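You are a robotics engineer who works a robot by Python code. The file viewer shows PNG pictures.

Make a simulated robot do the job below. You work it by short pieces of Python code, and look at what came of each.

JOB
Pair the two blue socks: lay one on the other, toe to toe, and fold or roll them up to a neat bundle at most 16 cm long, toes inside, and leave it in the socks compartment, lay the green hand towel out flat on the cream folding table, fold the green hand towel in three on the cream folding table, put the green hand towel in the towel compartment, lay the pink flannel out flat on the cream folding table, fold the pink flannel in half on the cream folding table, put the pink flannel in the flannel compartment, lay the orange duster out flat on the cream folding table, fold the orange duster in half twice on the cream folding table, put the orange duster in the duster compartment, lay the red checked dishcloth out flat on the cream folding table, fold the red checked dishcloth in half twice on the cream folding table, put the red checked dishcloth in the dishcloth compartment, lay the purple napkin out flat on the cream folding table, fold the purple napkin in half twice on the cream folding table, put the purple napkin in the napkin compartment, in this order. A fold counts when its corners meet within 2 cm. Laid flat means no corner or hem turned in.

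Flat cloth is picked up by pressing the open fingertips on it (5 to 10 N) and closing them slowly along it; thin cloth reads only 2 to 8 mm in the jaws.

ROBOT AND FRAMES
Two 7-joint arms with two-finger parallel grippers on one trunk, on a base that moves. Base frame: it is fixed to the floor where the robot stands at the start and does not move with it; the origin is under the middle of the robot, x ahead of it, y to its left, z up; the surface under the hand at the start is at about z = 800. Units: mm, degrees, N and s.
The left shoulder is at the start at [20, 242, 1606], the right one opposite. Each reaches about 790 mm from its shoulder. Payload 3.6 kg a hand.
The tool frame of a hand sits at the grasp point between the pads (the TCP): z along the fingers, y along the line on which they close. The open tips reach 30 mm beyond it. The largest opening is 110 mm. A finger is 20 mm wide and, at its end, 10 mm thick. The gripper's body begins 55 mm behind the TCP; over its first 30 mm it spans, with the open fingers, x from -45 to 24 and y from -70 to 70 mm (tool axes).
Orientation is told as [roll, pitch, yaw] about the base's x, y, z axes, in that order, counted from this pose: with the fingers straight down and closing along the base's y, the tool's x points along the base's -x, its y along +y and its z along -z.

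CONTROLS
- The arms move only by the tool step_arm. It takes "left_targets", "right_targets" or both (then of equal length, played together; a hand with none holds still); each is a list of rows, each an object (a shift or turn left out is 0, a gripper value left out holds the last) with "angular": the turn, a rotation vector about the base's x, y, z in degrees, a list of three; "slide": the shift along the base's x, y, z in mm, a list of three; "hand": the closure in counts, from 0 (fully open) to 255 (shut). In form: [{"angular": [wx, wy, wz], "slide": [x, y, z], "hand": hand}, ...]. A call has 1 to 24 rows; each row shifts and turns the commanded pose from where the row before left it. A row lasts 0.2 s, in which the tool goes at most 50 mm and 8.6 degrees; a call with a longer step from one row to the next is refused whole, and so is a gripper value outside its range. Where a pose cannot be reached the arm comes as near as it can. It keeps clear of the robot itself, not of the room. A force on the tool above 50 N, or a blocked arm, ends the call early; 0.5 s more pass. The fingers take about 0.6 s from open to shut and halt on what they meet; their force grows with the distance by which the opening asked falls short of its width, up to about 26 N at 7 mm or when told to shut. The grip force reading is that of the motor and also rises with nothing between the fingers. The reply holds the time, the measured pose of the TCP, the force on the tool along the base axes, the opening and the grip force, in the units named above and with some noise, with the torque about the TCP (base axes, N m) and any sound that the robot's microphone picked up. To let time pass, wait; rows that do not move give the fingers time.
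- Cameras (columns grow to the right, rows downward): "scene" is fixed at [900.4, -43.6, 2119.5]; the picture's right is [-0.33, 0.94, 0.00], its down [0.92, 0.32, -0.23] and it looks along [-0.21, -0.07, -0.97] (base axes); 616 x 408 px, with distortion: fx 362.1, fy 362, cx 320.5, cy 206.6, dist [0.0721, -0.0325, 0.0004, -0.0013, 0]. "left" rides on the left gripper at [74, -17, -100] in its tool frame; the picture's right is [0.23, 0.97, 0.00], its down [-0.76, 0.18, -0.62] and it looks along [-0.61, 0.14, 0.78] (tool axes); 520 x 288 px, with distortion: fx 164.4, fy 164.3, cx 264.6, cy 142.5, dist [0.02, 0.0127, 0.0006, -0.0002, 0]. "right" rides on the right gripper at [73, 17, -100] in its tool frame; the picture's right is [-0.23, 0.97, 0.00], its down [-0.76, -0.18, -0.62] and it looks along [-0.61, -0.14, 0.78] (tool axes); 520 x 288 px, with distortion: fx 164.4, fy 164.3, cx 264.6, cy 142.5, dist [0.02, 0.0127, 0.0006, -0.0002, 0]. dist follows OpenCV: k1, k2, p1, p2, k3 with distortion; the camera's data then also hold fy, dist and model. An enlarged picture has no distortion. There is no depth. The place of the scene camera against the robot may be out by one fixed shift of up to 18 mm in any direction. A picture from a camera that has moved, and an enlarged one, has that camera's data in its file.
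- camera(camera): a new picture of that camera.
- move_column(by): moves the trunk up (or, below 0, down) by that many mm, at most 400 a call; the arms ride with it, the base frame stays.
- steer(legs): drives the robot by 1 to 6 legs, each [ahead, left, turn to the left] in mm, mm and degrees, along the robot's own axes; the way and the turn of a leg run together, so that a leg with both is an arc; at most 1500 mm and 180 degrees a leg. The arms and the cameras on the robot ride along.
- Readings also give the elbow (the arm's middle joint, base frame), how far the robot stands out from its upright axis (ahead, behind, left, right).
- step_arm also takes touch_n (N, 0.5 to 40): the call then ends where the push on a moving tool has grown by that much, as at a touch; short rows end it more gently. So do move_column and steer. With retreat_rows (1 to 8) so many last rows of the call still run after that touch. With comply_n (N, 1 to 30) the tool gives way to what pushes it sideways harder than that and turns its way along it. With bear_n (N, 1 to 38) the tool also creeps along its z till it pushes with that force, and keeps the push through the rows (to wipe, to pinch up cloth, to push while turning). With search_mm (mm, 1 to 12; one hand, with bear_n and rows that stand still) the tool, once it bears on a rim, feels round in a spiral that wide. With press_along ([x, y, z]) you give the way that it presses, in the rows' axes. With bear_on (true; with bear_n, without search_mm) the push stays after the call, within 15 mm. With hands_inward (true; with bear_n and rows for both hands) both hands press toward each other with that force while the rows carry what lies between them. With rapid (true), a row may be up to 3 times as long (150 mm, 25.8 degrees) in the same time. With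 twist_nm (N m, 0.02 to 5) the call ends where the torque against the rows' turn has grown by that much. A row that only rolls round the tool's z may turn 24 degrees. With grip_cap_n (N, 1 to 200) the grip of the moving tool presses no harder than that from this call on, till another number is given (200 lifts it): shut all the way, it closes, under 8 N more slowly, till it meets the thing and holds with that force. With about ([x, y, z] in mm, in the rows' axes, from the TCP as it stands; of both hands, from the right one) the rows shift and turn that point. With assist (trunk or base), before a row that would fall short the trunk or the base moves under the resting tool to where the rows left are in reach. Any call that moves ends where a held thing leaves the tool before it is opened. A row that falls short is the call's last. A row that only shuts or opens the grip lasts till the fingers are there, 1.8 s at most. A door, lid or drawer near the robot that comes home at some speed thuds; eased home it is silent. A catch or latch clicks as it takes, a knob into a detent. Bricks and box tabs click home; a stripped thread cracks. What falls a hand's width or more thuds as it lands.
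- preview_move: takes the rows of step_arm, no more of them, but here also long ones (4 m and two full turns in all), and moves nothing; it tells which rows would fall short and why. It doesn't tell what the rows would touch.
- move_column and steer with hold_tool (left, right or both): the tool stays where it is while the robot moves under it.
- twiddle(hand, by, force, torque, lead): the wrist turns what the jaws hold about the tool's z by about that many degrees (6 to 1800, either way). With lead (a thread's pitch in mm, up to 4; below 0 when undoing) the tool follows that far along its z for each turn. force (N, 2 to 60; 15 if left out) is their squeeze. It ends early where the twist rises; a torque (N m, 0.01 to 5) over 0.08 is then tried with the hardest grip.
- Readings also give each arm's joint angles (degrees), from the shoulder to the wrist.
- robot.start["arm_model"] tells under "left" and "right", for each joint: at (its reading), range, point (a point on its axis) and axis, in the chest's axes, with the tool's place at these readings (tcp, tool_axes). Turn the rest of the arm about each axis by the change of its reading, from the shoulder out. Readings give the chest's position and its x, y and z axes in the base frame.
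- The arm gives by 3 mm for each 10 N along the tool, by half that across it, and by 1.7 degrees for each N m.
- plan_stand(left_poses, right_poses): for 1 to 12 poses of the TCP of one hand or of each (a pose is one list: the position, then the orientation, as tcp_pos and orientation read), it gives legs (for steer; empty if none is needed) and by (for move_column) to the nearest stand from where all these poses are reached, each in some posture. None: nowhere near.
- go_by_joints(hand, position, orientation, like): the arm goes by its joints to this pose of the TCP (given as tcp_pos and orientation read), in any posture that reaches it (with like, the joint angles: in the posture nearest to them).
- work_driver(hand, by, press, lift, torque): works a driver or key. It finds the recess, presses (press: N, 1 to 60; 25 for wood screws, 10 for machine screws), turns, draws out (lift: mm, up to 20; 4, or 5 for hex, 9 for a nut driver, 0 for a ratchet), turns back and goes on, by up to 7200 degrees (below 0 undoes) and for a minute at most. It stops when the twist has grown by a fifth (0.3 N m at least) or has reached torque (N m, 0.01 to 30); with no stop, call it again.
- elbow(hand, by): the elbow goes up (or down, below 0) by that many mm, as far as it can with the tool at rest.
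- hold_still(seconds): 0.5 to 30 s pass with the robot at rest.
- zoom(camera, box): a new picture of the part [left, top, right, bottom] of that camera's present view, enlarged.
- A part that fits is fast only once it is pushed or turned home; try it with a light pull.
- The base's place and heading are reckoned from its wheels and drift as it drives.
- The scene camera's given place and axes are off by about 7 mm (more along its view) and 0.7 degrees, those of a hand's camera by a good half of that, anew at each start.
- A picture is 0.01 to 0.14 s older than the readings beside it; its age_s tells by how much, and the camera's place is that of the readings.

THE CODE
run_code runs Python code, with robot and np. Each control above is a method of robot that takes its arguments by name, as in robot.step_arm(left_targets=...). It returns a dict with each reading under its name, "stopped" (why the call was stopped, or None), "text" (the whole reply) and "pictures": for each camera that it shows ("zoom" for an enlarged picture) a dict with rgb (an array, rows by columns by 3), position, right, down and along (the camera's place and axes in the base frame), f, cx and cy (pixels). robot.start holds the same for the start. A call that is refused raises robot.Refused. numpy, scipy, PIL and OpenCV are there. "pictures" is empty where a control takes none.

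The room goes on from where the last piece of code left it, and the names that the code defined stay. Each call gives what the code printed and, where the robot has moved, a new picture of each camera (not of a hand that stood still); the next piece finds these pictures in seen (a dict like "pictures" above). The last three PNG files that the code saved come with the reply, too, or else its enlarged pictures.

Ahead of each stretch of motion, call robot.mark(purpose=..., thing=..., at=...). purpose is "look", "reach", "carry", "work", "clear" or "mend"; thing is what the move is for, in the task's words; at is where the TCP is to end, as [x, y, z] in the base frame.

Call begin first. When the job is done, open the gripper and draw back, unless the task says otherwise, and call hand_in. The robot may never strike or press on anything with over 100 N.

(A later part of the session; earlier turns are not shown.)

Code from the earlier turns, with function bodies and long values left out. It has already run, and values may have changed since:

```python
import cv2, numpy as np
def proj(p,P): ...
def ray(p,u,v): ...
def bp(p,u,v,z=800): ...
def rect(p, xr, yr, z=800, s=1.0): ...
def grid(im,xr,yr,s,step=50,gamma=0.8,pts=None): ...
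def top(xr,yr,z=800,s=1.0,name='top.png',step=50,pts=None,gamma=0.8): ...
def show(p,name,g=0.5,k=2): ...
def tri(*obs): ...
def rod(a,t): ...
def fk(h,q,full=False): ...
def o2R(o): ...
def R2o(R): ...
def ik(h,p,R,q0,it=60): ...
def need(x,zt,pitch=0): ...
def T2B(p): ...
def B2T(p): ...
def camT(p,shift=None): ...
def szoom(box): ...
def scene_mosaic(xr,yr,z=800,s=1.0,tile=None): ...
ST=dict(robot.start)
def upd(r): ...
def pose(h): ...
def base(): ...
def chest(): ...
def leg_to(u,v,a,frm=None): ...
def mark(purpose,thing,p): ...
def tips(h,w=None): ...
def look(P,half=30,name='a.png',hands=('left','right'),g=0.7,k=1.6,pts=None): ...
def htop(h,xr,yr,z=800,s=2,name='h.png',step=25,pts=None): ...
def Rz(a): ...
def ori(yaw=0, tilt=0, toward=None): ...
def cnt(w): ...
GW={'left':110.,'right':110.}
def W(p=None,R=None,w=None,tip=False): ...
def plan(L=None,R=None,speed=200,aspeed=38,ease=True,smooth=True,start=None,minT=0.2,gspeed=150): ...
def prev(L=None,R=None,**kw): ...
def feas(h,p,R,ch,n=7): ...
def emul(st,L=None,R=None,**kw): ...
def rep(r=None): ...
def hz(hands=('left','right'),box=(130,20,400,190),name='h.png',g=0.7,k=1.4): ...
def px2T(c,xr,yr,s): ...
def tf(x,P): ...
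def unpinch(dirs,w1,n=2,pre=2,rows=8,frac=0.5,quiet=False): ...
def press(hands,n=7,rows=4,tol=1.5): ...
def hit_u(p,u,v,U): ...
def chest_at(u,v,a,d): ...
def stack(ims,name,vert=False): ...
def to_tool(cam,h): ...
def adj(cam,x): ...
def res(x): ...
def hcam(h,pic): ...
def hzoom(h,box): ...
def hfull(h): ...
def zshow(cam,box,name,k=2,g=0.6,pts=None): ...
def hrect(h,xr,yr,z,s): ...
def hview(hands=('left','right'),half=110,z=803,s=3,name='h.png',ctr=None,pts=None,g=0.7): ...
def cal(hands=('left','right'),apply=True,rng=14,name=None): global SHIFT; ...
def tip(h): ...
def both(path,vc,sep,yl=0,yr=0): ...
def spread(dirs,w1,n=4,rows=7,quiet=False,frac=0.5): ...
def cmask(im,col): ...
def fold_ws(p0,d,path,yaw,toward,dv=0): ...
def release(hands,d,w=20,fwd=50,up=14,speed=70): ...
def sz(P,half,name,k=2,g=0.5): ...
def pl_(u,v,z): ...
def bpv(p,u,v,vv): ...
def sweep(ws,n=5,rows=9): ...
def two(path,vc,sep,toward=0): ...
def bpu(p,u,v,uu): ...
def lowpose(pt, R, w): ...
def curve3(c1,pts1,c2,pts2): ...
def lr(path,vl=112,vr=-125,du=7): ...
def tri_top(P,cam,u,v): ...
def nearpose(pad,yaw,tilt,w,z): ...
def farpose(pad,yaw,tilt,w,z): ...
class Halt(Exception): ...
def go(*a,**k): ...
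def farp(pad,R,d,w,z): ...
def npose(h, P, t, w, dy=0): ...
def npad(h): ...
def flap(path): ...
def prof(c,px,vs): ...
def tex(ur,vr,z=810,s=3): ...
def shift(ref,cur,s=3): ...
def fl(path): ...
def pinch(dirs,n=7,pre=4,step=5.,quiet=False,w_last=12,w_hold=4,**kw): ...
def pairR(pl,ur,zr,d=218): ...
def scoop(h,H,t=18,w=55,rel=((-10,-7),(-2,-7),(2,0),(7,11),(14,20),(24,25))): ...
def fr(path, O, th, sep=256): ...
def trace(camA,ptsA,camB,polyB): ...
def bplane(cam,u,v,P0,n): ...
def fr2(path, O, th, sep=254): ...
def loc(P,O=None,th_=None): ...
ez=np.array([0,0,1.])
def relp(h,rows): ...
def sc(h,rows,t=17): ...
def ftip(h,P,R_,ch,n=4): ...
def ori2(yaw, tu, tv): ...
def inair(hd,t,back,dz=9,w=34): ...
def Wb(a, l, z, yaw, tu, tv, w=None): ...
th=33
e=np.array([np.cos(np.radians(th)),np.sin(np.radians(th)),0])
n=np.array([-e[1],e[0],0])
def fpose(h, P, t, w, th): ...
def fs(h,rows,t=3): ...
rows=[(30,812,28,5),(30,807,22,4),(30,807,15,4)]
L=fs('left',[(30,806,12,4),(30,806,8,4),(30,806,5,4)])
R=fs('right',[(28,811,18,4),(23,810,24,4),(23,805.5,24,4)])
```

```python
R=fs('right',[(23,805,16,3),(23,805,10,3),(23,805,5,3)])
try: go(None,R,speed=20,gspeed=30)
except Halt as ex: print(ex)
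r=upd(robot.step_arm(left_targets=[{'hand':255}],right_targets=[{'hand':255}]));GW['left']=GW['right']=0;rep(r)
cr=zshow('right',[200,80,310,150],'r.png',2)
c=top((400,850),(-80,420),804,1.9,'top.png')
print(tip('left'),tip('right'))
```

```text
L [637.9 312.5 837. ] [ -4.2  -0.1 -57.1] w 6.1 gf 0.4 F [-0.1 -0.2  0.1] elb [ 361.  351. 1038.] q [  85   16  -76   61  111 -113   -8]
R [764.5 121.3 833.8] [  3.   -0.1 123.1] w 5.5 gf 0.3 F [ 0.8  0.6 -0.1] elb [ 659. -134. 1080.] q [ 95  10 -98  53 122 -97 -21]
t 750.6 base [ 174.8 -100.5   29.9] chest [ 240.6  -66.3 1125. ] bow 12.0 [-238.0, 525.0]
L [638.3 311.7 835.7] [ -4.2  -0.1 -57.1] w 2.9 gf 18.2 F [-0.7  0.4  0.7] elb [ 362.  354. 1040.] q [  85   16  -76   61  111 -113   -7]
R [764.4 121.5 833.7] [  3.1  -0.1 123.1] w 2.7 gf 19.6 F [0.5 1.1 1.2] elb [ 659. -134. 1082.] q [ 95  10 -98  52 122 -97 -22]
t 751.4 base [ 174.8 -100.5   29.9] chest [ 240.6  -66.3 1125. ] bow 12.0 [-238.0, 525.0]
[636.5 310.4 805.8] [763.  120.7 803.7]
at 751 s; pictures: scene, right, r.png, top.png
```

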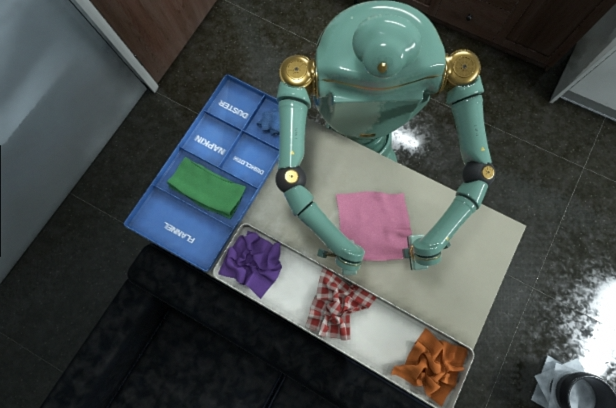

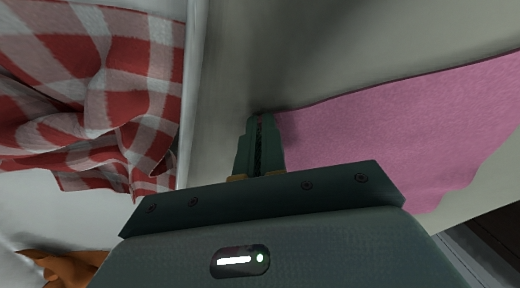

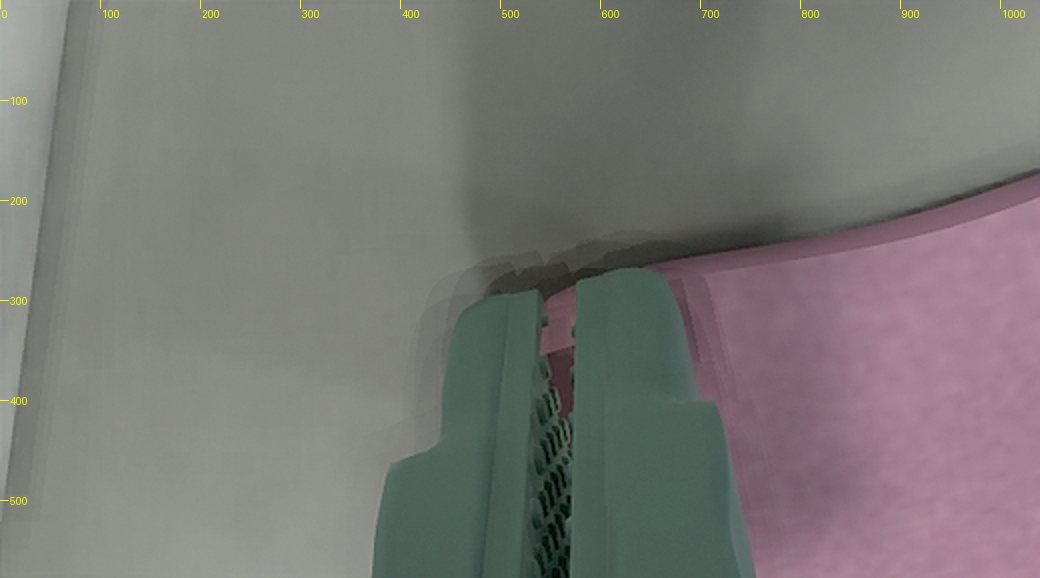

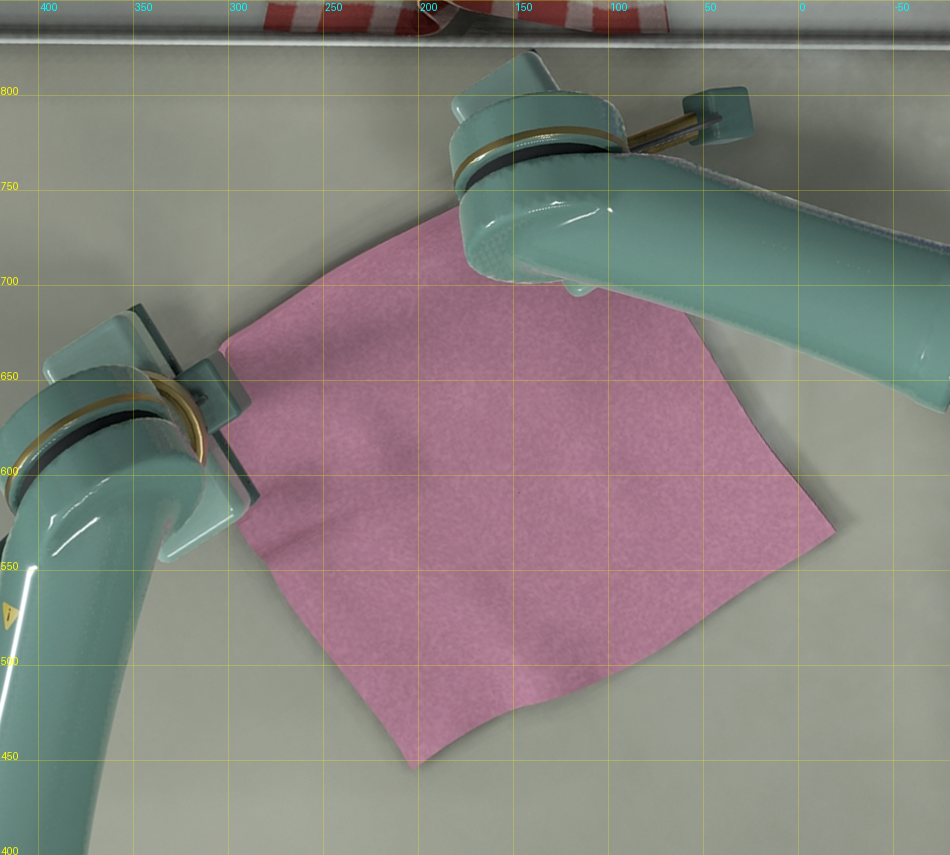

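```python
NC={'left':np.array([442,197,0.]),'right':np.array([565,-25,0.])}
LAT={'left':-13,'right':10}
def fl(h,rows):
    return [W(NC[h]+e*d+n*(LAT[h]+(r_[3] if len(r_)>3 else 0))+ez*z,ori((-90 if h=='left' else 90)+th,t,th),tip=True) for r_ in rows for d,z,t in [r_[:3]]]
print([((tip(h)-NC[h])@e,(tip(h)-NC[h])@n) for h in NC])
L=fl('left',[(215,835,0,2),(170,882,3,2),(132,915,7,1),(95,895,14),(62,864,22),(44,845,27)])
R=fl('right',[(228,835,0),(176,882,3),(134,915,7),(95,895,14),(62,864,22),(44,845,27)])
print(prev(L,R))
mark('work','pink flannel',[520,95,850])
go(L,R,speed=[70,120,120,120,110,70])
c=top((400,850),(-80,420),804,1.9,'top.png')
cl=zshow('left',[130,30,430,200],'l.png',2)
cr=zshow('right',[90,30,390,200],'r.png',2)
```

```text
[(np.float64(224.92675348634188), np.float64(-10.802537258538123)), (np.float64(245.4125857394812), np.float64(14.334853847833964))]
(9, 'every row is in reach')
L [473.5 201.4 873.1] [ 26.8   0.1 -56.9] w 2.9 gf 17.7 F [0.5 0.2 0.1] elb [ 288.  421. 1053.] q [  88   35  -94  137   87 -119   54]
R [585.4  -0.5 872.4] [-26.9   0.2 123. ] w 2.7 gf 19.6 F [-0.1  0.1  0.3] elb [ 691. -255. 1132.] q [ 107   33 -113  139   80  -98   49]
t 755.0 base [ 174.8 -100.5   29.9] chest [ 241.   -65.6 1125.5] bow 12.1 [-238.0, 525.0]
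at 755 s; pictures: scene, right, left, top.png, l.png, r.png
```

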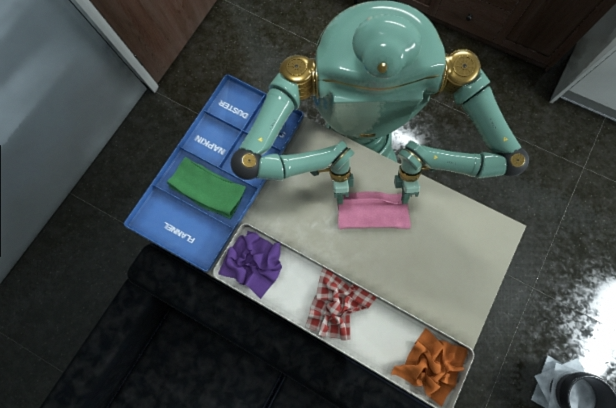

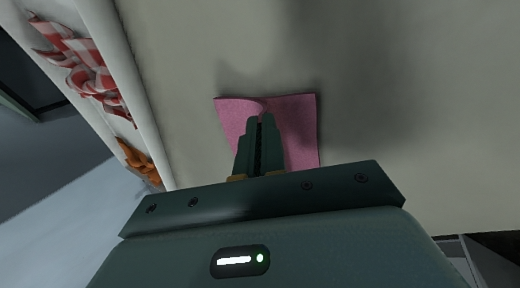

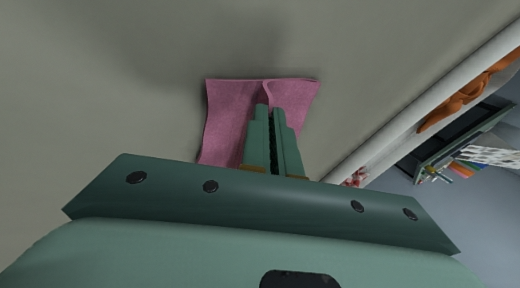

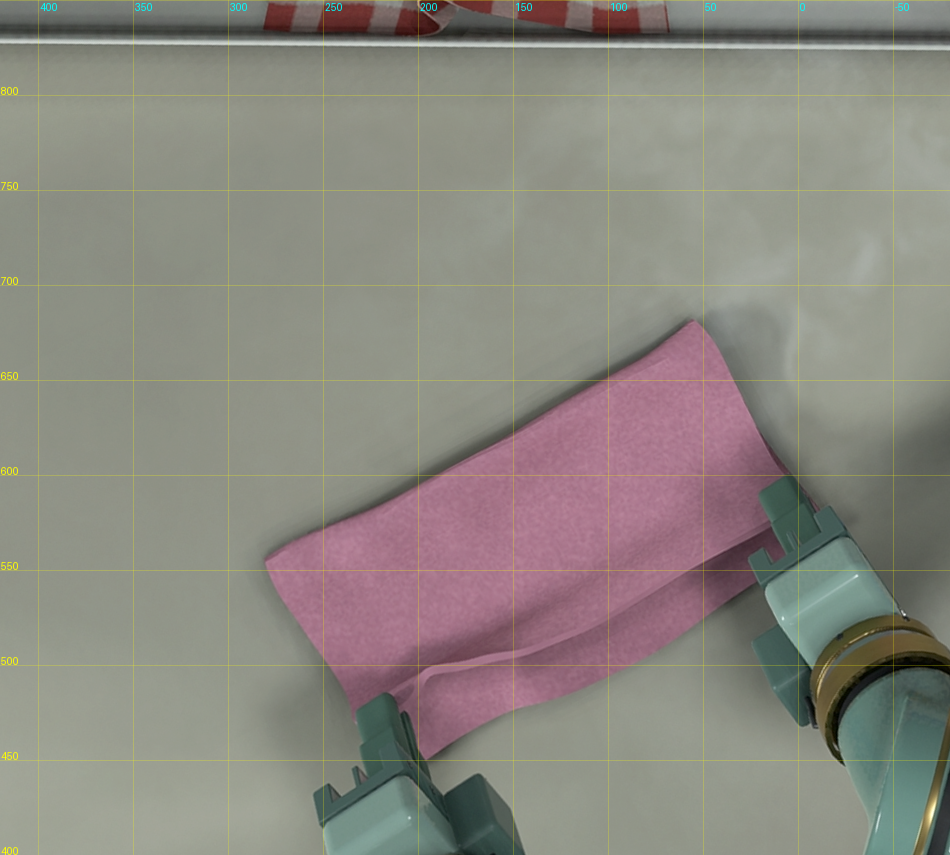

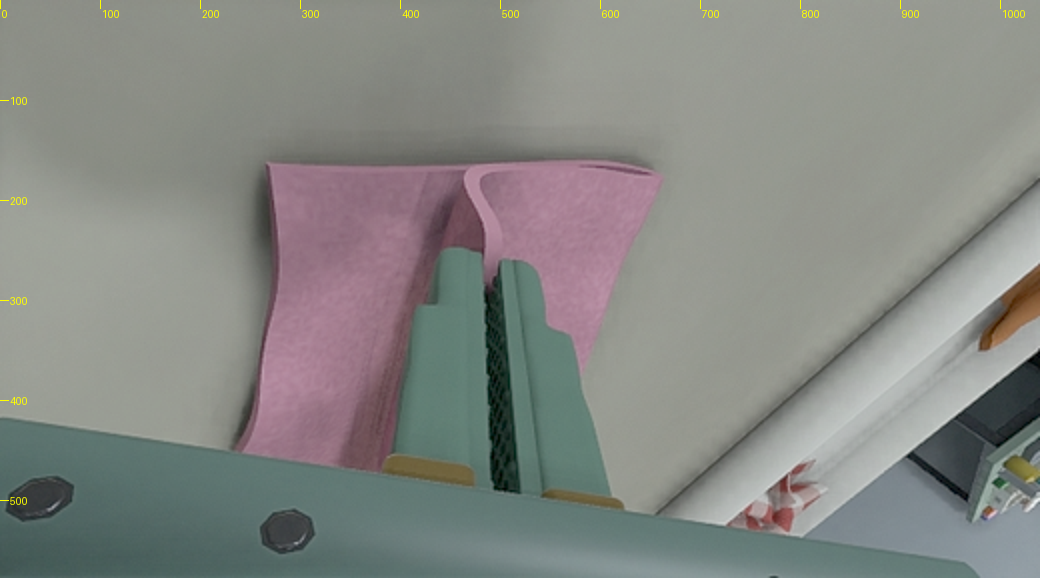

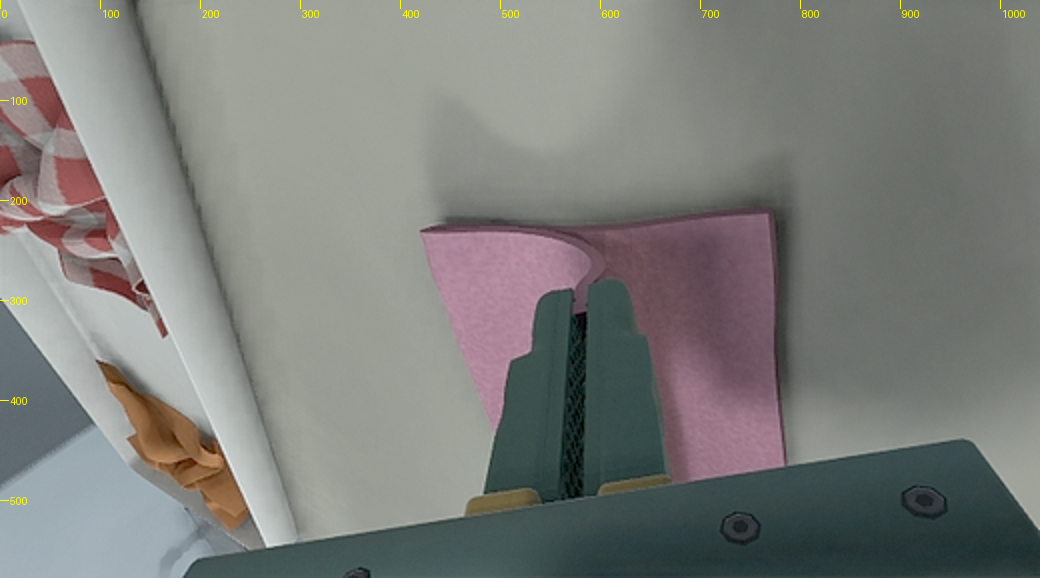

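```python
D_=bp(cl,267,164,803.5);C_=bp(cr,772,212,803.5);print(D_,C_)
NC={'left':D_*[1,1,0],'right':C_*[1,1,0]}
print([((tip(h)-NC[h])@e,(tip(h)-NC[h])@n) for h in NC])
L=fl('left',[(29,829,26),(19,818,26)]);R=fl('right',[(29,829,26),(19,818,26)])
print(prev(L,R))
```

```text
[441.7 198.7 803.5] [569.2 -23.  803.5]
[(np.float64(41.713919432173796), np.float64(-14.974720133949893)), (np.float64(39.35137440148915), np.float64(9.91540548838726))]
(1, 'every row is in reach')
at 755 s; pictures: scene
```

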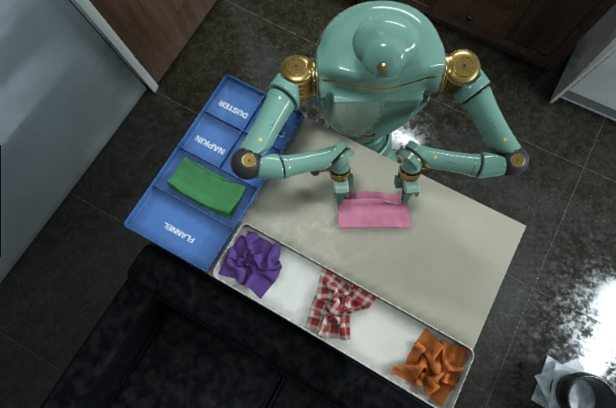

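```python
go(L,R,speed=40)
cl=zshow('left',[200,60,370,160],'l.png',2)
cr=zshow('right',[170,70,340,170],'r.png',2)
print([((tip(h)-NC[h])@e,(tip(h)-NC[h])@n,tip(h)[2]) for h in NC])
```

```text
L [454.3 191.5 845.3] [ 26.3   0.  -56.9] w 2.9 gf 17.8 F [ 1.4  0.  -0.1] elb [ 281.  416. 1029.] q [  82   35  -97  138   82 -121   57]
R [568.3 -10.2 845.5] [-26.4  -0.4 123.1] w 2.7 gf 20.0 F [-0.2 -0.3 -0.3] elb [ 689. -252. 1106.] q [ 102   32 -116  140   74  -99   53]
t 756.6 base [ 174.8 -100.5   29.9] chest [ 240.8  -65.7 1125.9] bow 12.0 [-238.0, 525.0]
[(np.float64(19.982641989577047), np.float64(-12.933388829127093), np.float64(818.4054070884968)), (np.float64(19.53980519827147), np.float64(11.457349073309754), np.float64(818.6293020287306))]
at 757 s; pictures: scene, right, left, l.png, r.png
```

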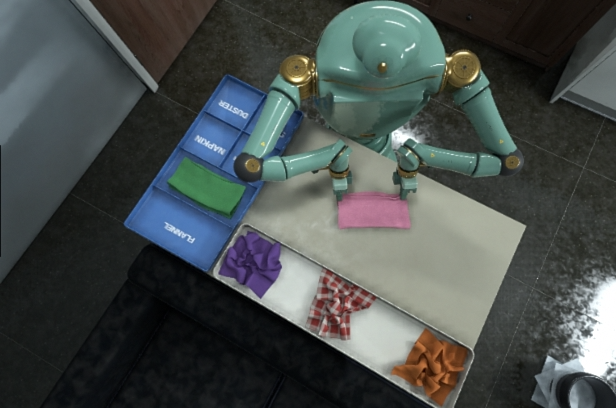

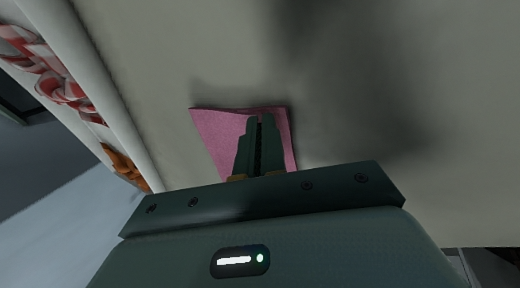

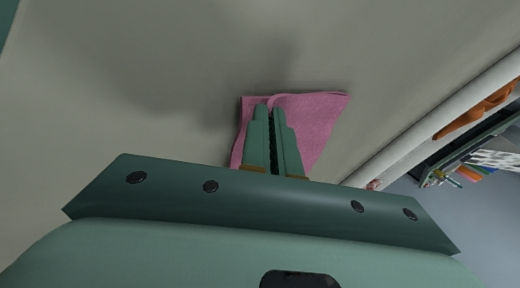

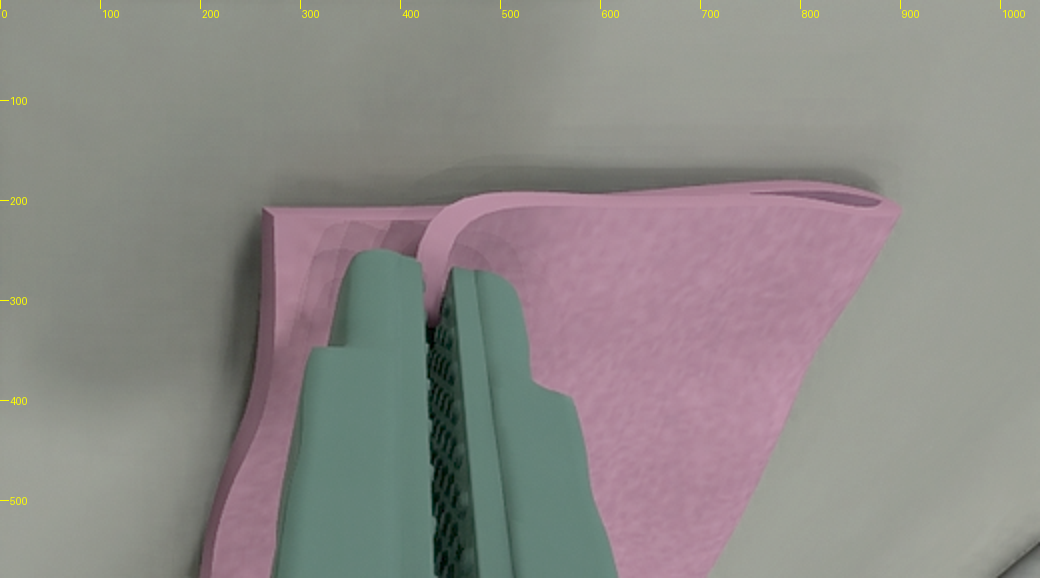

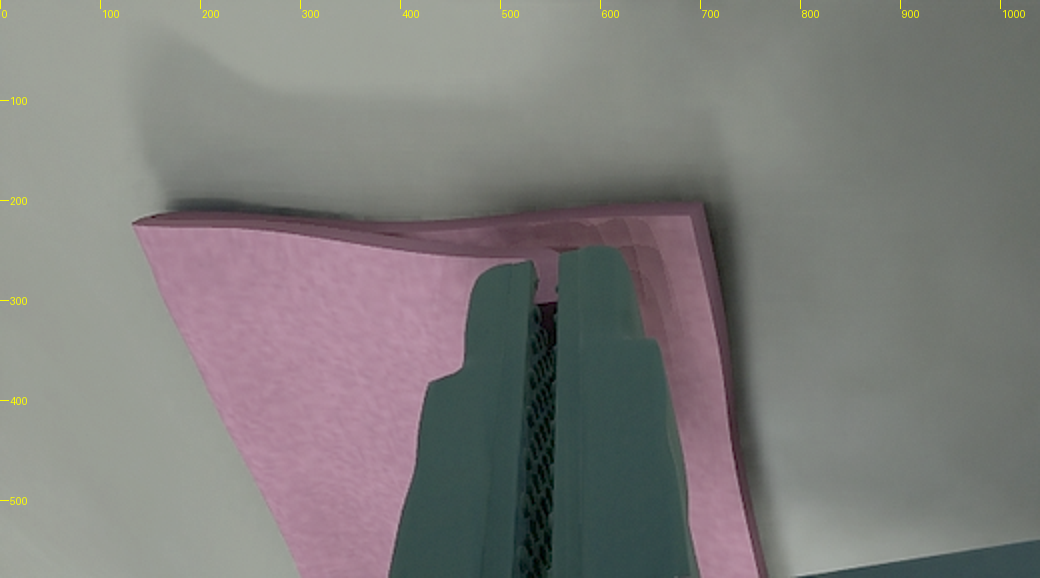

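```python
def fw(h,rows):
    return [W(NC[h]+e*d+n*LAT[h]+ez*z,ori((-90 if h=='left' else 90)+th,t,th),w,tip=True) for d,z,t,w in rows]
rows=[(19,819,25,14),(14,824,23,24),(14,842,15,40),(16,862,8,50)]
mark('clear','pink flannel',[518,95,890])
go(fw('left',rows),fw('right',rows),speed=[20,35,70,80])
upd(robot.hold_still(seconds=1.5))
c=top((400,750),(-80,320),806,2.4,'top.png')
cl=zshow('left',[180,30,400,160],'l.png',2)
cr=zshow('right',[130,40,350,170],'r.png',2)
```

```text
L [459.1 195.7 891.4] [  8.1  -0.2 -57.1] w 49.6 gf 0.0 F [ 0.4  0.4 -0.2] elb [ 283.  424. 1071.] q [  91   37  -88  131  110 -114   44]
R [574.3  -9.6 891.7] [ -7.9   0.2 123.2] w 49.4 gf 0.1 F [-0.2  0.5  0.3] elb [ 691. -265. 1155.] q [ 111   35 -108  132  105  -91   31]
t 758.2 base [ 174.8 -100.5   29.9] chest [ 240.8  -65.6 1125.9] bow 12.0 [-238.0, 525.0]
at 760 s; pictures: scene, right, left, top.png, l.png, r.png
```

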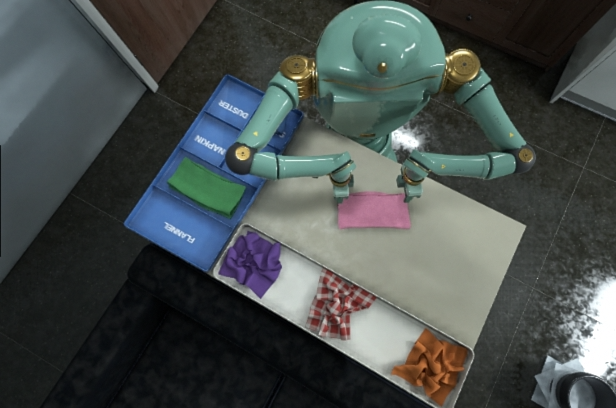

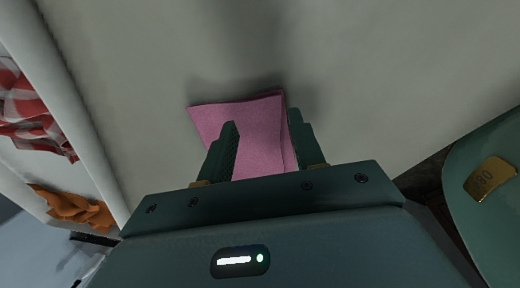

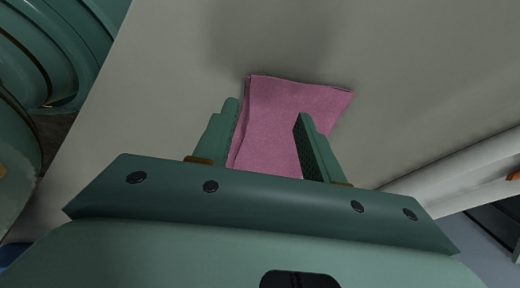

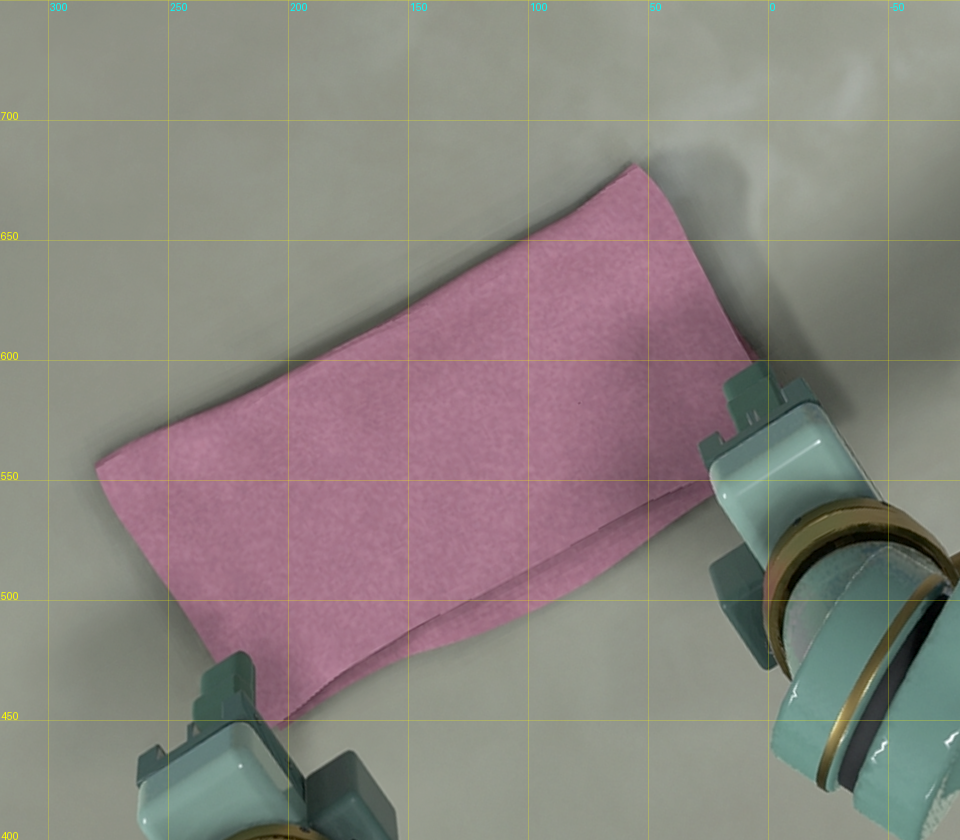

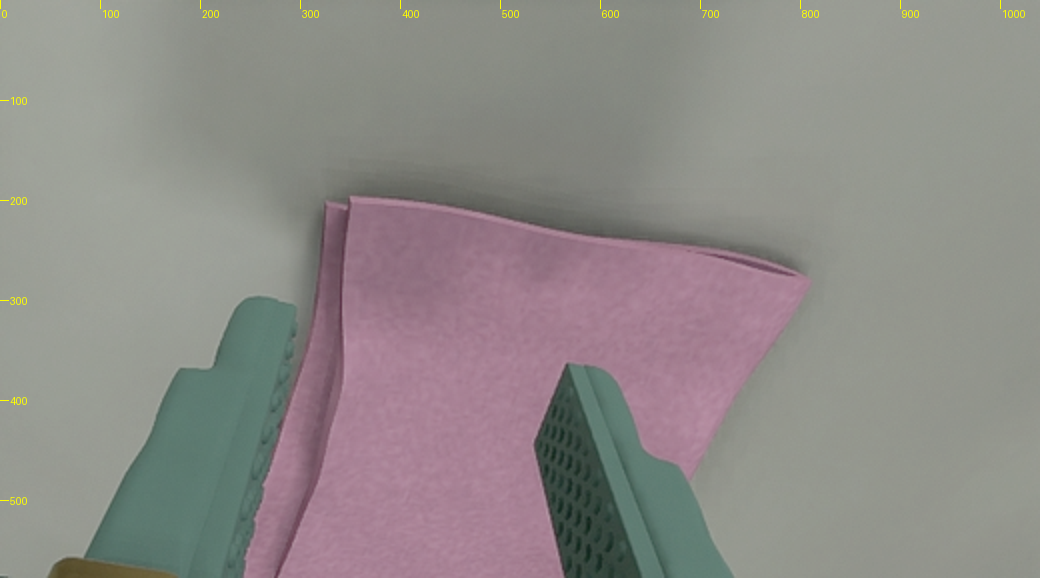

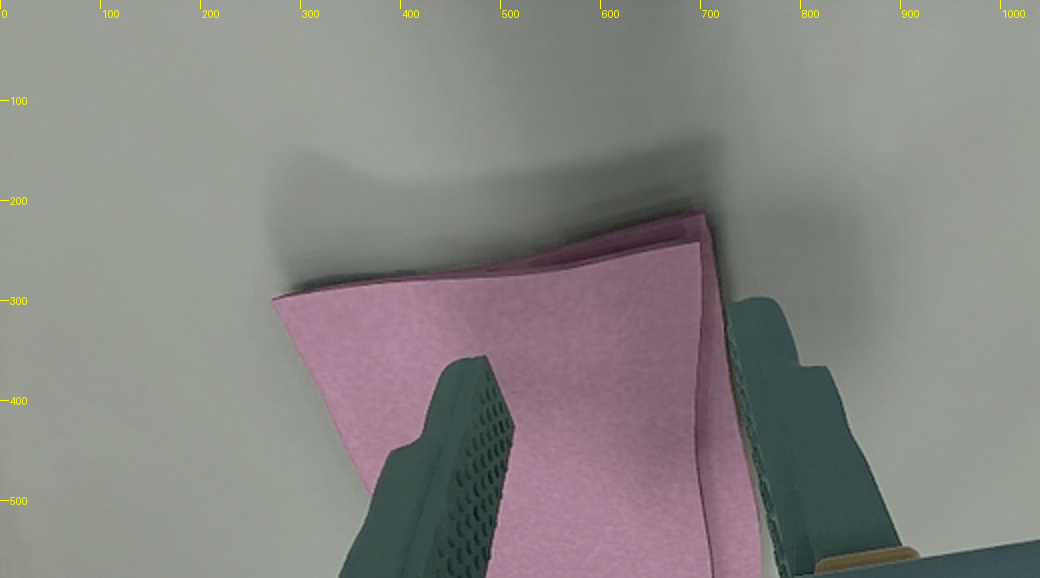

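```python
D_=bp(cl,326,203,803.5);D2=bp(cl,320,270,803.5);C_=bp(cr,706,213,803.5);C2=bp(cr,716,280,803.5);print(D_,D2,C_,C2)
HH={'left':(D_+(D2-D_)/np.linalg.norm(D2-D_)*14)*[1,1,0],'right':(C_+(C2-C_)/np.linalg.norm(C2-C_)*17)*[1,1,0]}
def ns(h,rows,t=6):
    return [npose(h,HH[h]+e*r_[0]+ez*r_[1],r_[3] if len(r_)>3 else t,r_[2],th) for r_ in rows]
mark('reach','pink flannel',(HH['left']+HH['right'])/2+e*25+ez*835)
rows=[(-7,815,56,8),(-5,803.5,58,8)]
go(ns('left',rows),ns('right',rows),speed=[90,40])
r=press(('left','right'),n=2,rows=2,tol=0.3)
z0={h:npad(h)[0][2] for h in HH};print(z0,ST['left_contact_force'],ST['right_contact_force'])
mark('work','pink flannel',(HH['left']+HH['right'])/2+e*40+ez*850)
def rws(h): return [(-1,z0[h]+.3,58,8),(4,z0[h]+.3,58,8),(7,805,56,8),(11,812,52,8),(16,819,46,8),(21,823,40,8)]
go(ns('left',rws('left')),ns('right',rws('right')),speed=22,gspeed=40)
print(npad('left'),npad('right'))
cl=zshow('left',[190,60,360,160],'l.png',2)
cr=zshow('right',[170,70,340,170],'r.png',2)
```

```text
[441.3 198.6 803.5] [451.2 185.4 803.5] [568.4 -23.8 803.5] [558.3  -7.8 803.5]
L [464.  196.8 836.2] [  7.9   0.1 -57.1] w 57.6 gf 0.1 F [ 1.2 -0.6  0.5] elb [ 278.  421. 1034.] q [  83   36  -90  127   99 -111   39]
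R [574.6   1.  837. ] [ -7.5  -0.2 122.6] w 57.9 gf 0.0 F [ 0.2  0.3 -0.2] elb [ 693. -253. 1115.] q [ 102   33 -111  127   96  -88   31]
t 761.0 base [ 174.8 -100.5   29.9] chest [ 240.8  -65.7 1125.9] bow 12.0 [-238.0, 525.0]
{'left': np.float64(801.4), 'right': np.float64(802.1)} [1.0, 0.1, 3.4] [-0.8, -0.9, 2.0]
L [482.2 208.1 853.7] [  8.    0.  -57.1] w 39.9 gf 0.0 F [ 0.1  0.9 -0.1] elb [ 280.  423. 1047.] q [  86   36  -88  124  102 -111   36]
R [590.4  11.4 854.2] [ -7.9   0.3 123.2] w 39.7 gf 0.1 F [ 0.2 -0.4 -0.6] elb [ 690. -248. 1127.] q [ 105   32 -109  124  100  -88   28]
t 764.8 base [ 174.8 -100.5   29.9] chest [ 240.9  -65.6 1125.9] bow 12.0 [-238.0, 525.0]
(array([469.1, 199.6, 821.2]), array([502.3, 221.1, 826.8])) (array([577.5,   2.8, 821.8]), array([610.4,  24.3, 827.2]))
at 765 s; pictures: scene, right, left, l.png, r.png
```

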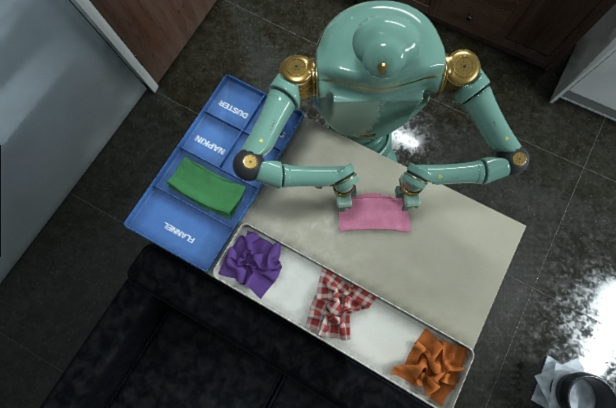

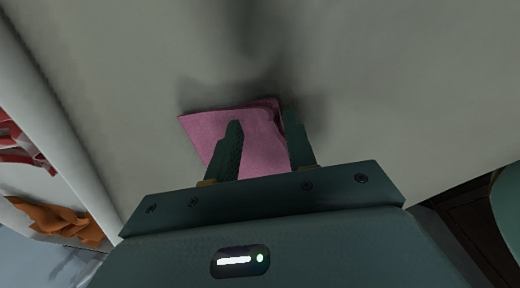

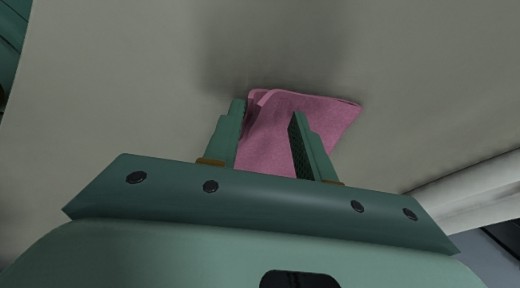

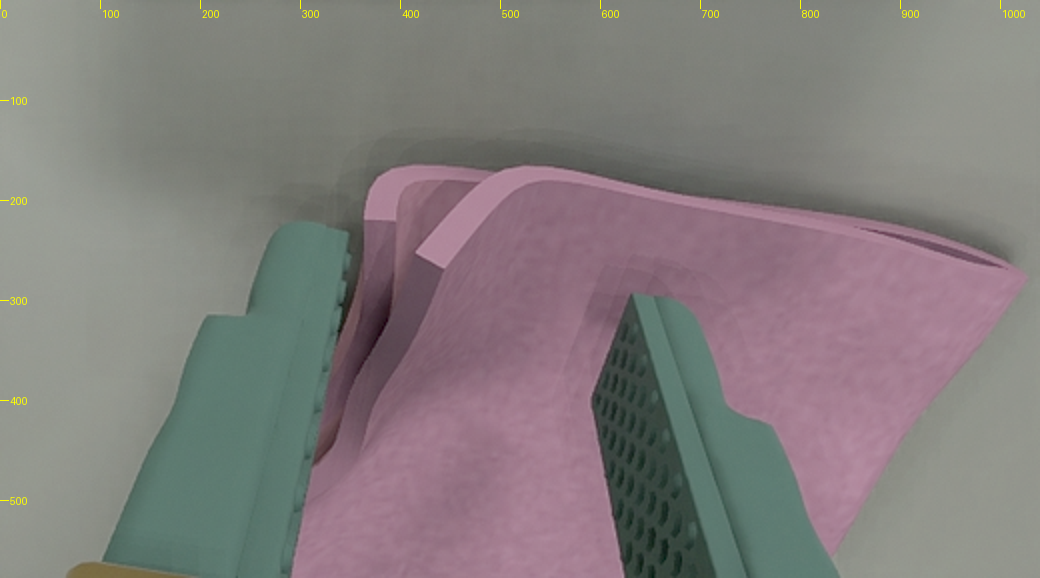

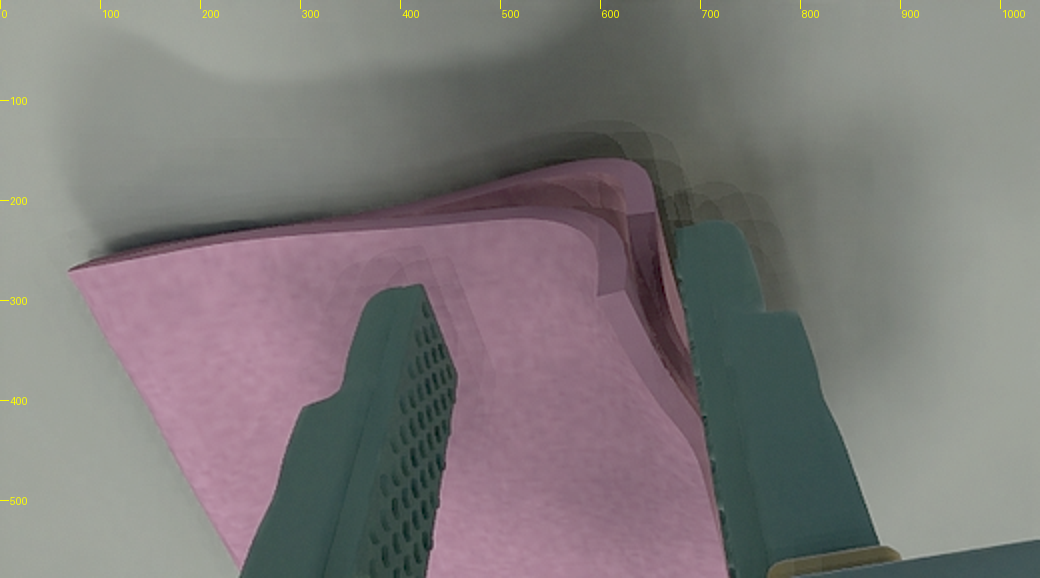

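```python
rows=[(21,821,26,8),(20,815,18,8),(19,809,15,8)]
try: go(ns('left',rows),ns('right',rows),speed=20,gspeed=40)
except Halt as ex: print(ex)
print(npad('left'),npad('right'))
cl=zshow('left',[220,70,330,140],'l.png',2)
cr=zshow('right',[200,80,310,150],'r.png',2)
```

```text
L [466.6 200.1 840.1] [  7.8   0.3 -57. ] w 15.1 gf 0.0 F [ 0.1  0.3 -0.5] elb [ 277.  420. 1036.] q [  84   36  -90  126  100 -110   39]
R [577.6   2.3 839.1] [ -8.3  -0.2 122.8] w 12.6 gf 0.1 F [-0.6  0.1  0.5] elb [ 690. -253. 1115.] q [ 103   33 -111  127   95  -88   31]
t 767.2 base [ 174.8 -100.5   29.9] chest [ 240.7  -65.7 1125.9] bow 12.0 [-238.0, 525.0]
(array([463.7, 198.4, 809.4]), array([476.2, 206.5, 811.4])) (array([576. ,   1.3, 808.5]), array([586.4,   8.1, 810.3]))
at 767 s; pictures: scene, right, left, l.png, r.png
```

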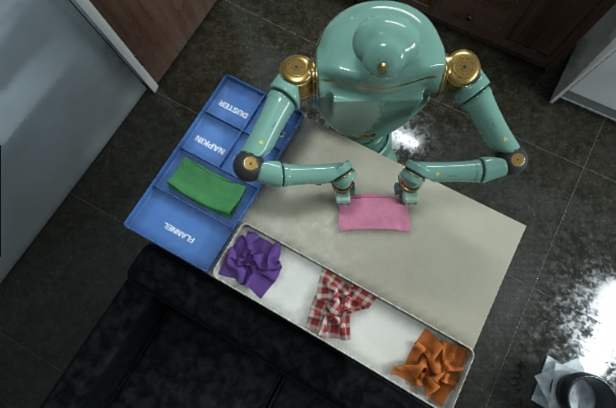

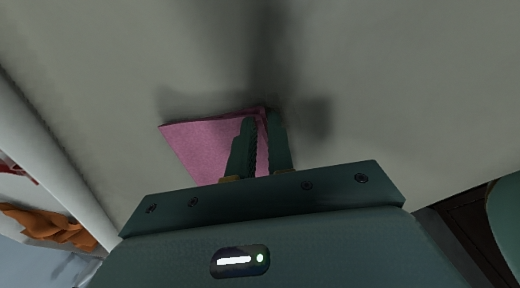

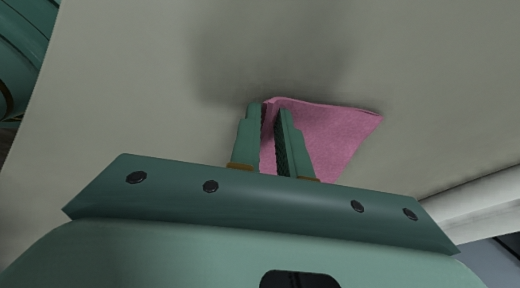

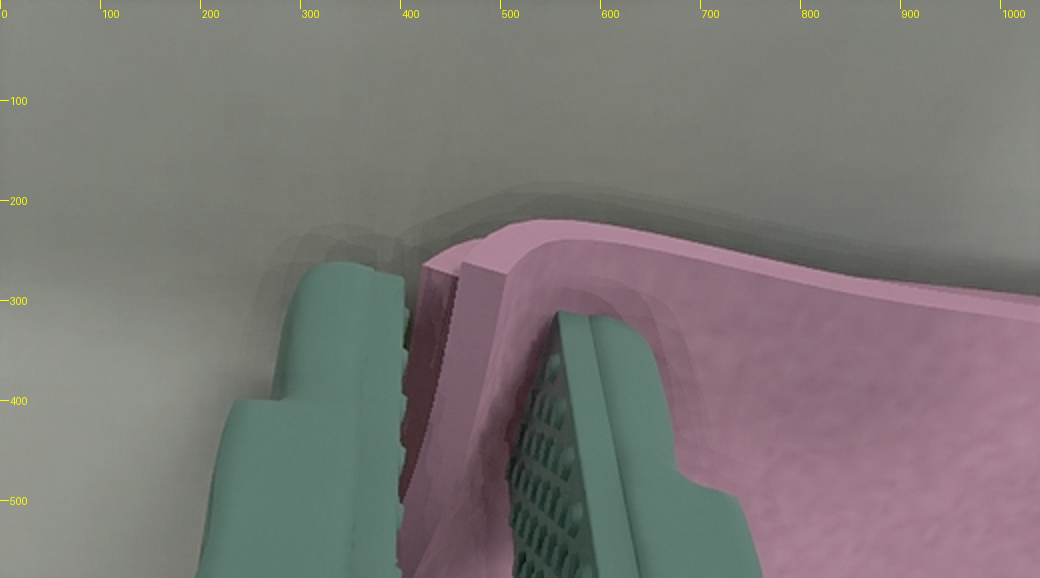

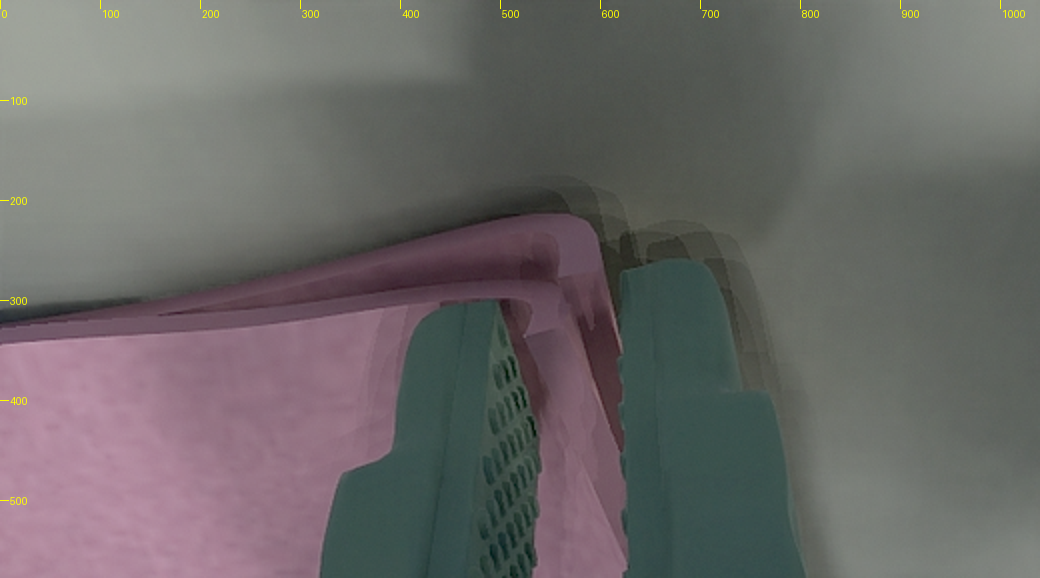

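```python
rows=[(20,807.2,11,8)]
try: go(ns('left',rows),ns('right',rows),speed=20,gspeed=40)
except Halt as ex: print(ex)
sl=[float(x) for x in T2B(-e*2.5)]
r=upd(robot.step_arm(left_targets=[{'hand':255,'slide':sl},{'hand':255}],right_targets=[{'hand':255,'slide':sl},{'hand':255}]));GW['left']=GW['right']=0;rep(r)
mark('carry','pink flannel',(tip('left')+tip('right'))/2+e*20+ez*65)
go([W(tip('left')+e*22+ez*38,ori(-90+th,16,th),tip=True)],[W(tip('right')+e*22+ez*38,ori(90+th,16,th),tip=True)],speed=60)
cl=zshow('left',[210,50,360,150],'l.png',2)
cr=zshow('right',[170,60,320,160],'r.png',2)
```

```text
L [467.7 199.  838.7] [  8.4  -0.2 -57. ] w 11.3 gf 0.1 F [ 1.1 -0.5  0. ] elb [ 278.  419. 1037.] q [  83   36  -90  126   99 -110   39]
R [576.3   1.8 838.8] [ -8.2   0.4 122.8] w 10.7 gf 0.1 F [-1.1 -0.3  0.7] elb [ 692. -252. 1117.] q [ 103   32 -111  127   96  -88   31]
t 768.5 base [ 174.8 -100.5   29.9] chest [ 240.7  -65.7 1125.9] bow 12.0 [-238.0, 525.0]
L [464.6 197.2 838.8] [  8.2  -0.2 -56.9] w 4.4 gf 26.2 F [ 1.1 -0.2  0.6] elb [ 278.  419. 1037.] q [  83   36  -90  127   99 -110   39]
R [575.4   2.  838.4] [ -8.1   0.4 122.9] w 4.6 gf 26.0 F [-0.1 -0.5  2.2] elb [ 692. -252. 1117.] q [ 103   32 -111  127   96  -88   32]
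t 769.4 base [ 174.8 -100.5   29.9] chest [ 240.7  -65.8 1125.9] bow 12.0 [-238.0, 525.0]
L [480.3 207.6 876.2] [ 15.7   0.  -56.9] w 4.4 gf 26.7 F [-0.1 -0.5 -0.6] elb [ 282.  425. 1058.] q [  89   36  -90  130   98 -113   43]
R [589.6  12.2 874.4] [-15.9  -0.2 123.2] w 4.6 gf 25.8 F [-0.1  0.9  0.3] elb [ 692. -257. 1138.] q [ 108   33 -110  130   93  -91   35]
t 770.9 base [ 174.8 -100.5   29.9] chest [ 240.8  -65.6 1125.9] bow 12.0 [-238.0, 525.0]
at 771 s; pictures: scene, right, left, l.png, r.png
```

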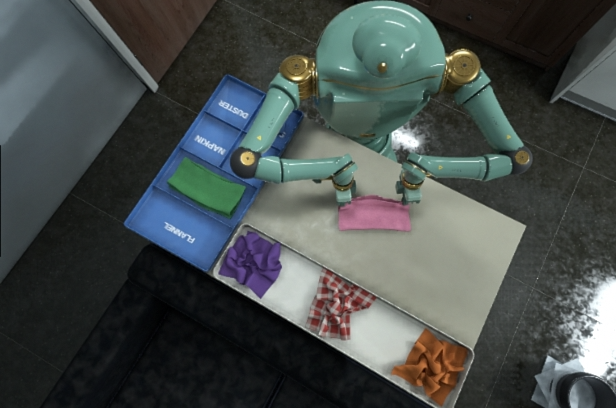

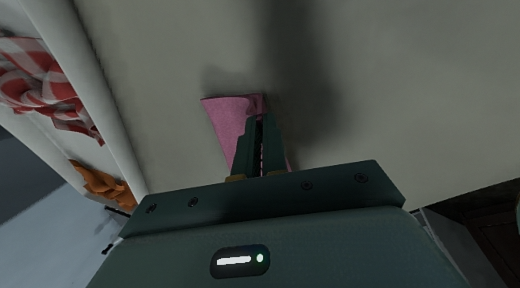

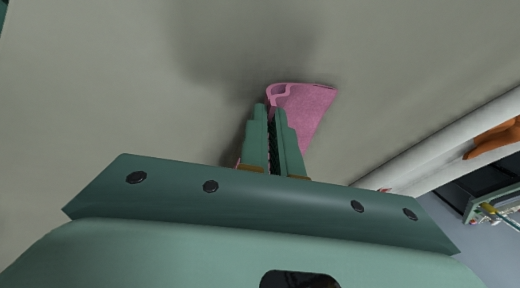

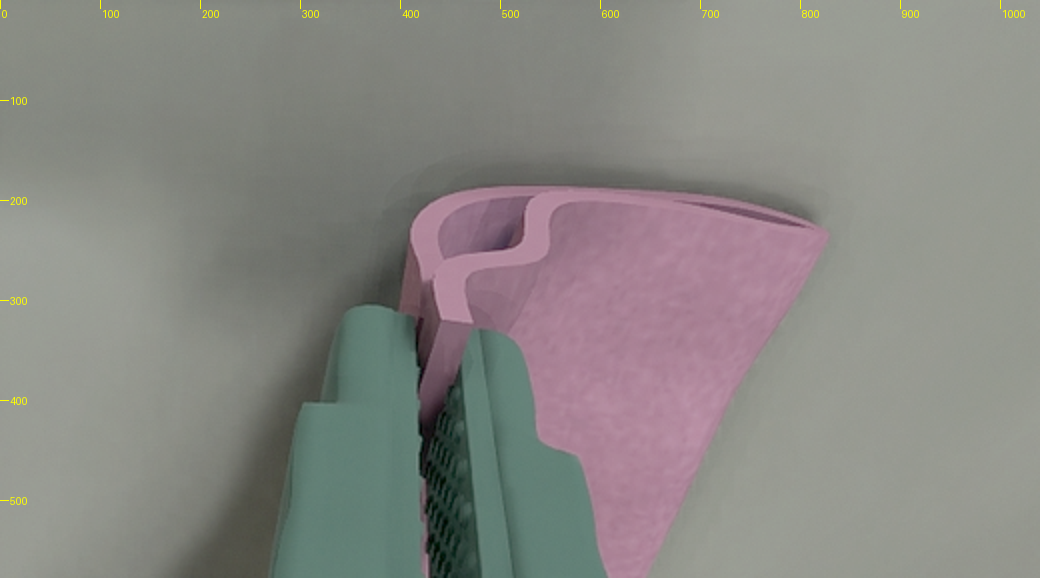

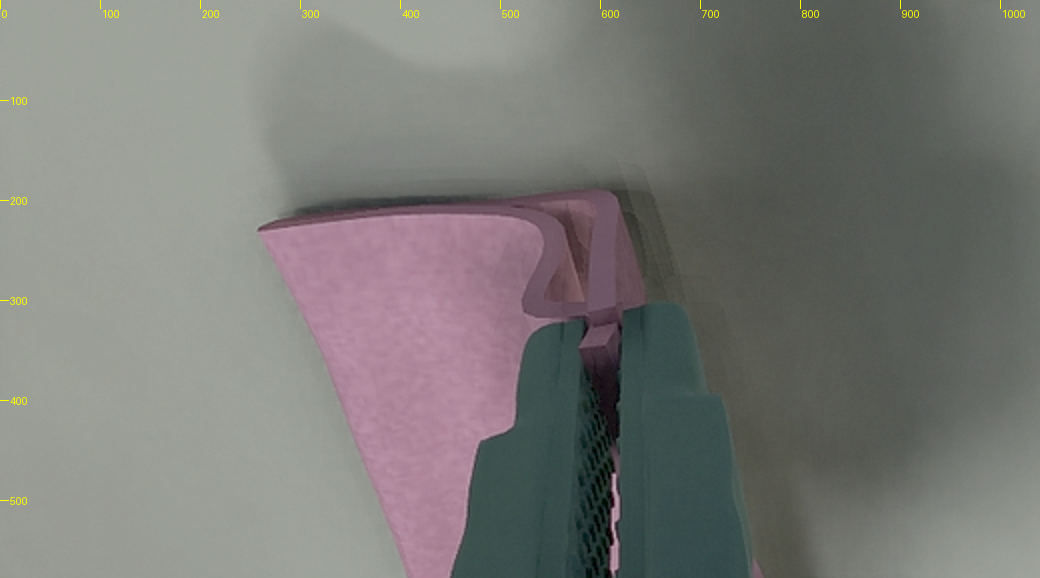

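```python
SEP=np.linalg.norm(tip('left')-tip('right'));print(SEP)
path=[(880,985,50),(1002,945,60),(998,925,60),(950,885,52),(893,824,42)]
L,R=two(path,-455,SEP)
for st in [(195,-200,-10,480),(200,-190,-14,480),(195,-200,-10,510),(250,-720,14,480),(290,-770,20,480),(330,-790,24,480)]:
    print(st,round(np.hypot(st[0]-390,st[1]+443)),emul(st,L,R))
```

```text
223.74484941949405
(195, -200, -10, 480) 312 left hand would fall short: row 13 (row 13: joint 2 at its end (1 is at the shoulder); short by 4.0 mm and 0.0 degrees; another po
(200, -190, -14, 480) 316 ok
(195, -200, -10, 510) 312 ok
(250, -720, 14, 480) 310 ok
(290, -770, 20, 480) 342 ok
(330, -790, 24, 480) 352 ok
at 771 s; pictures: scene
```

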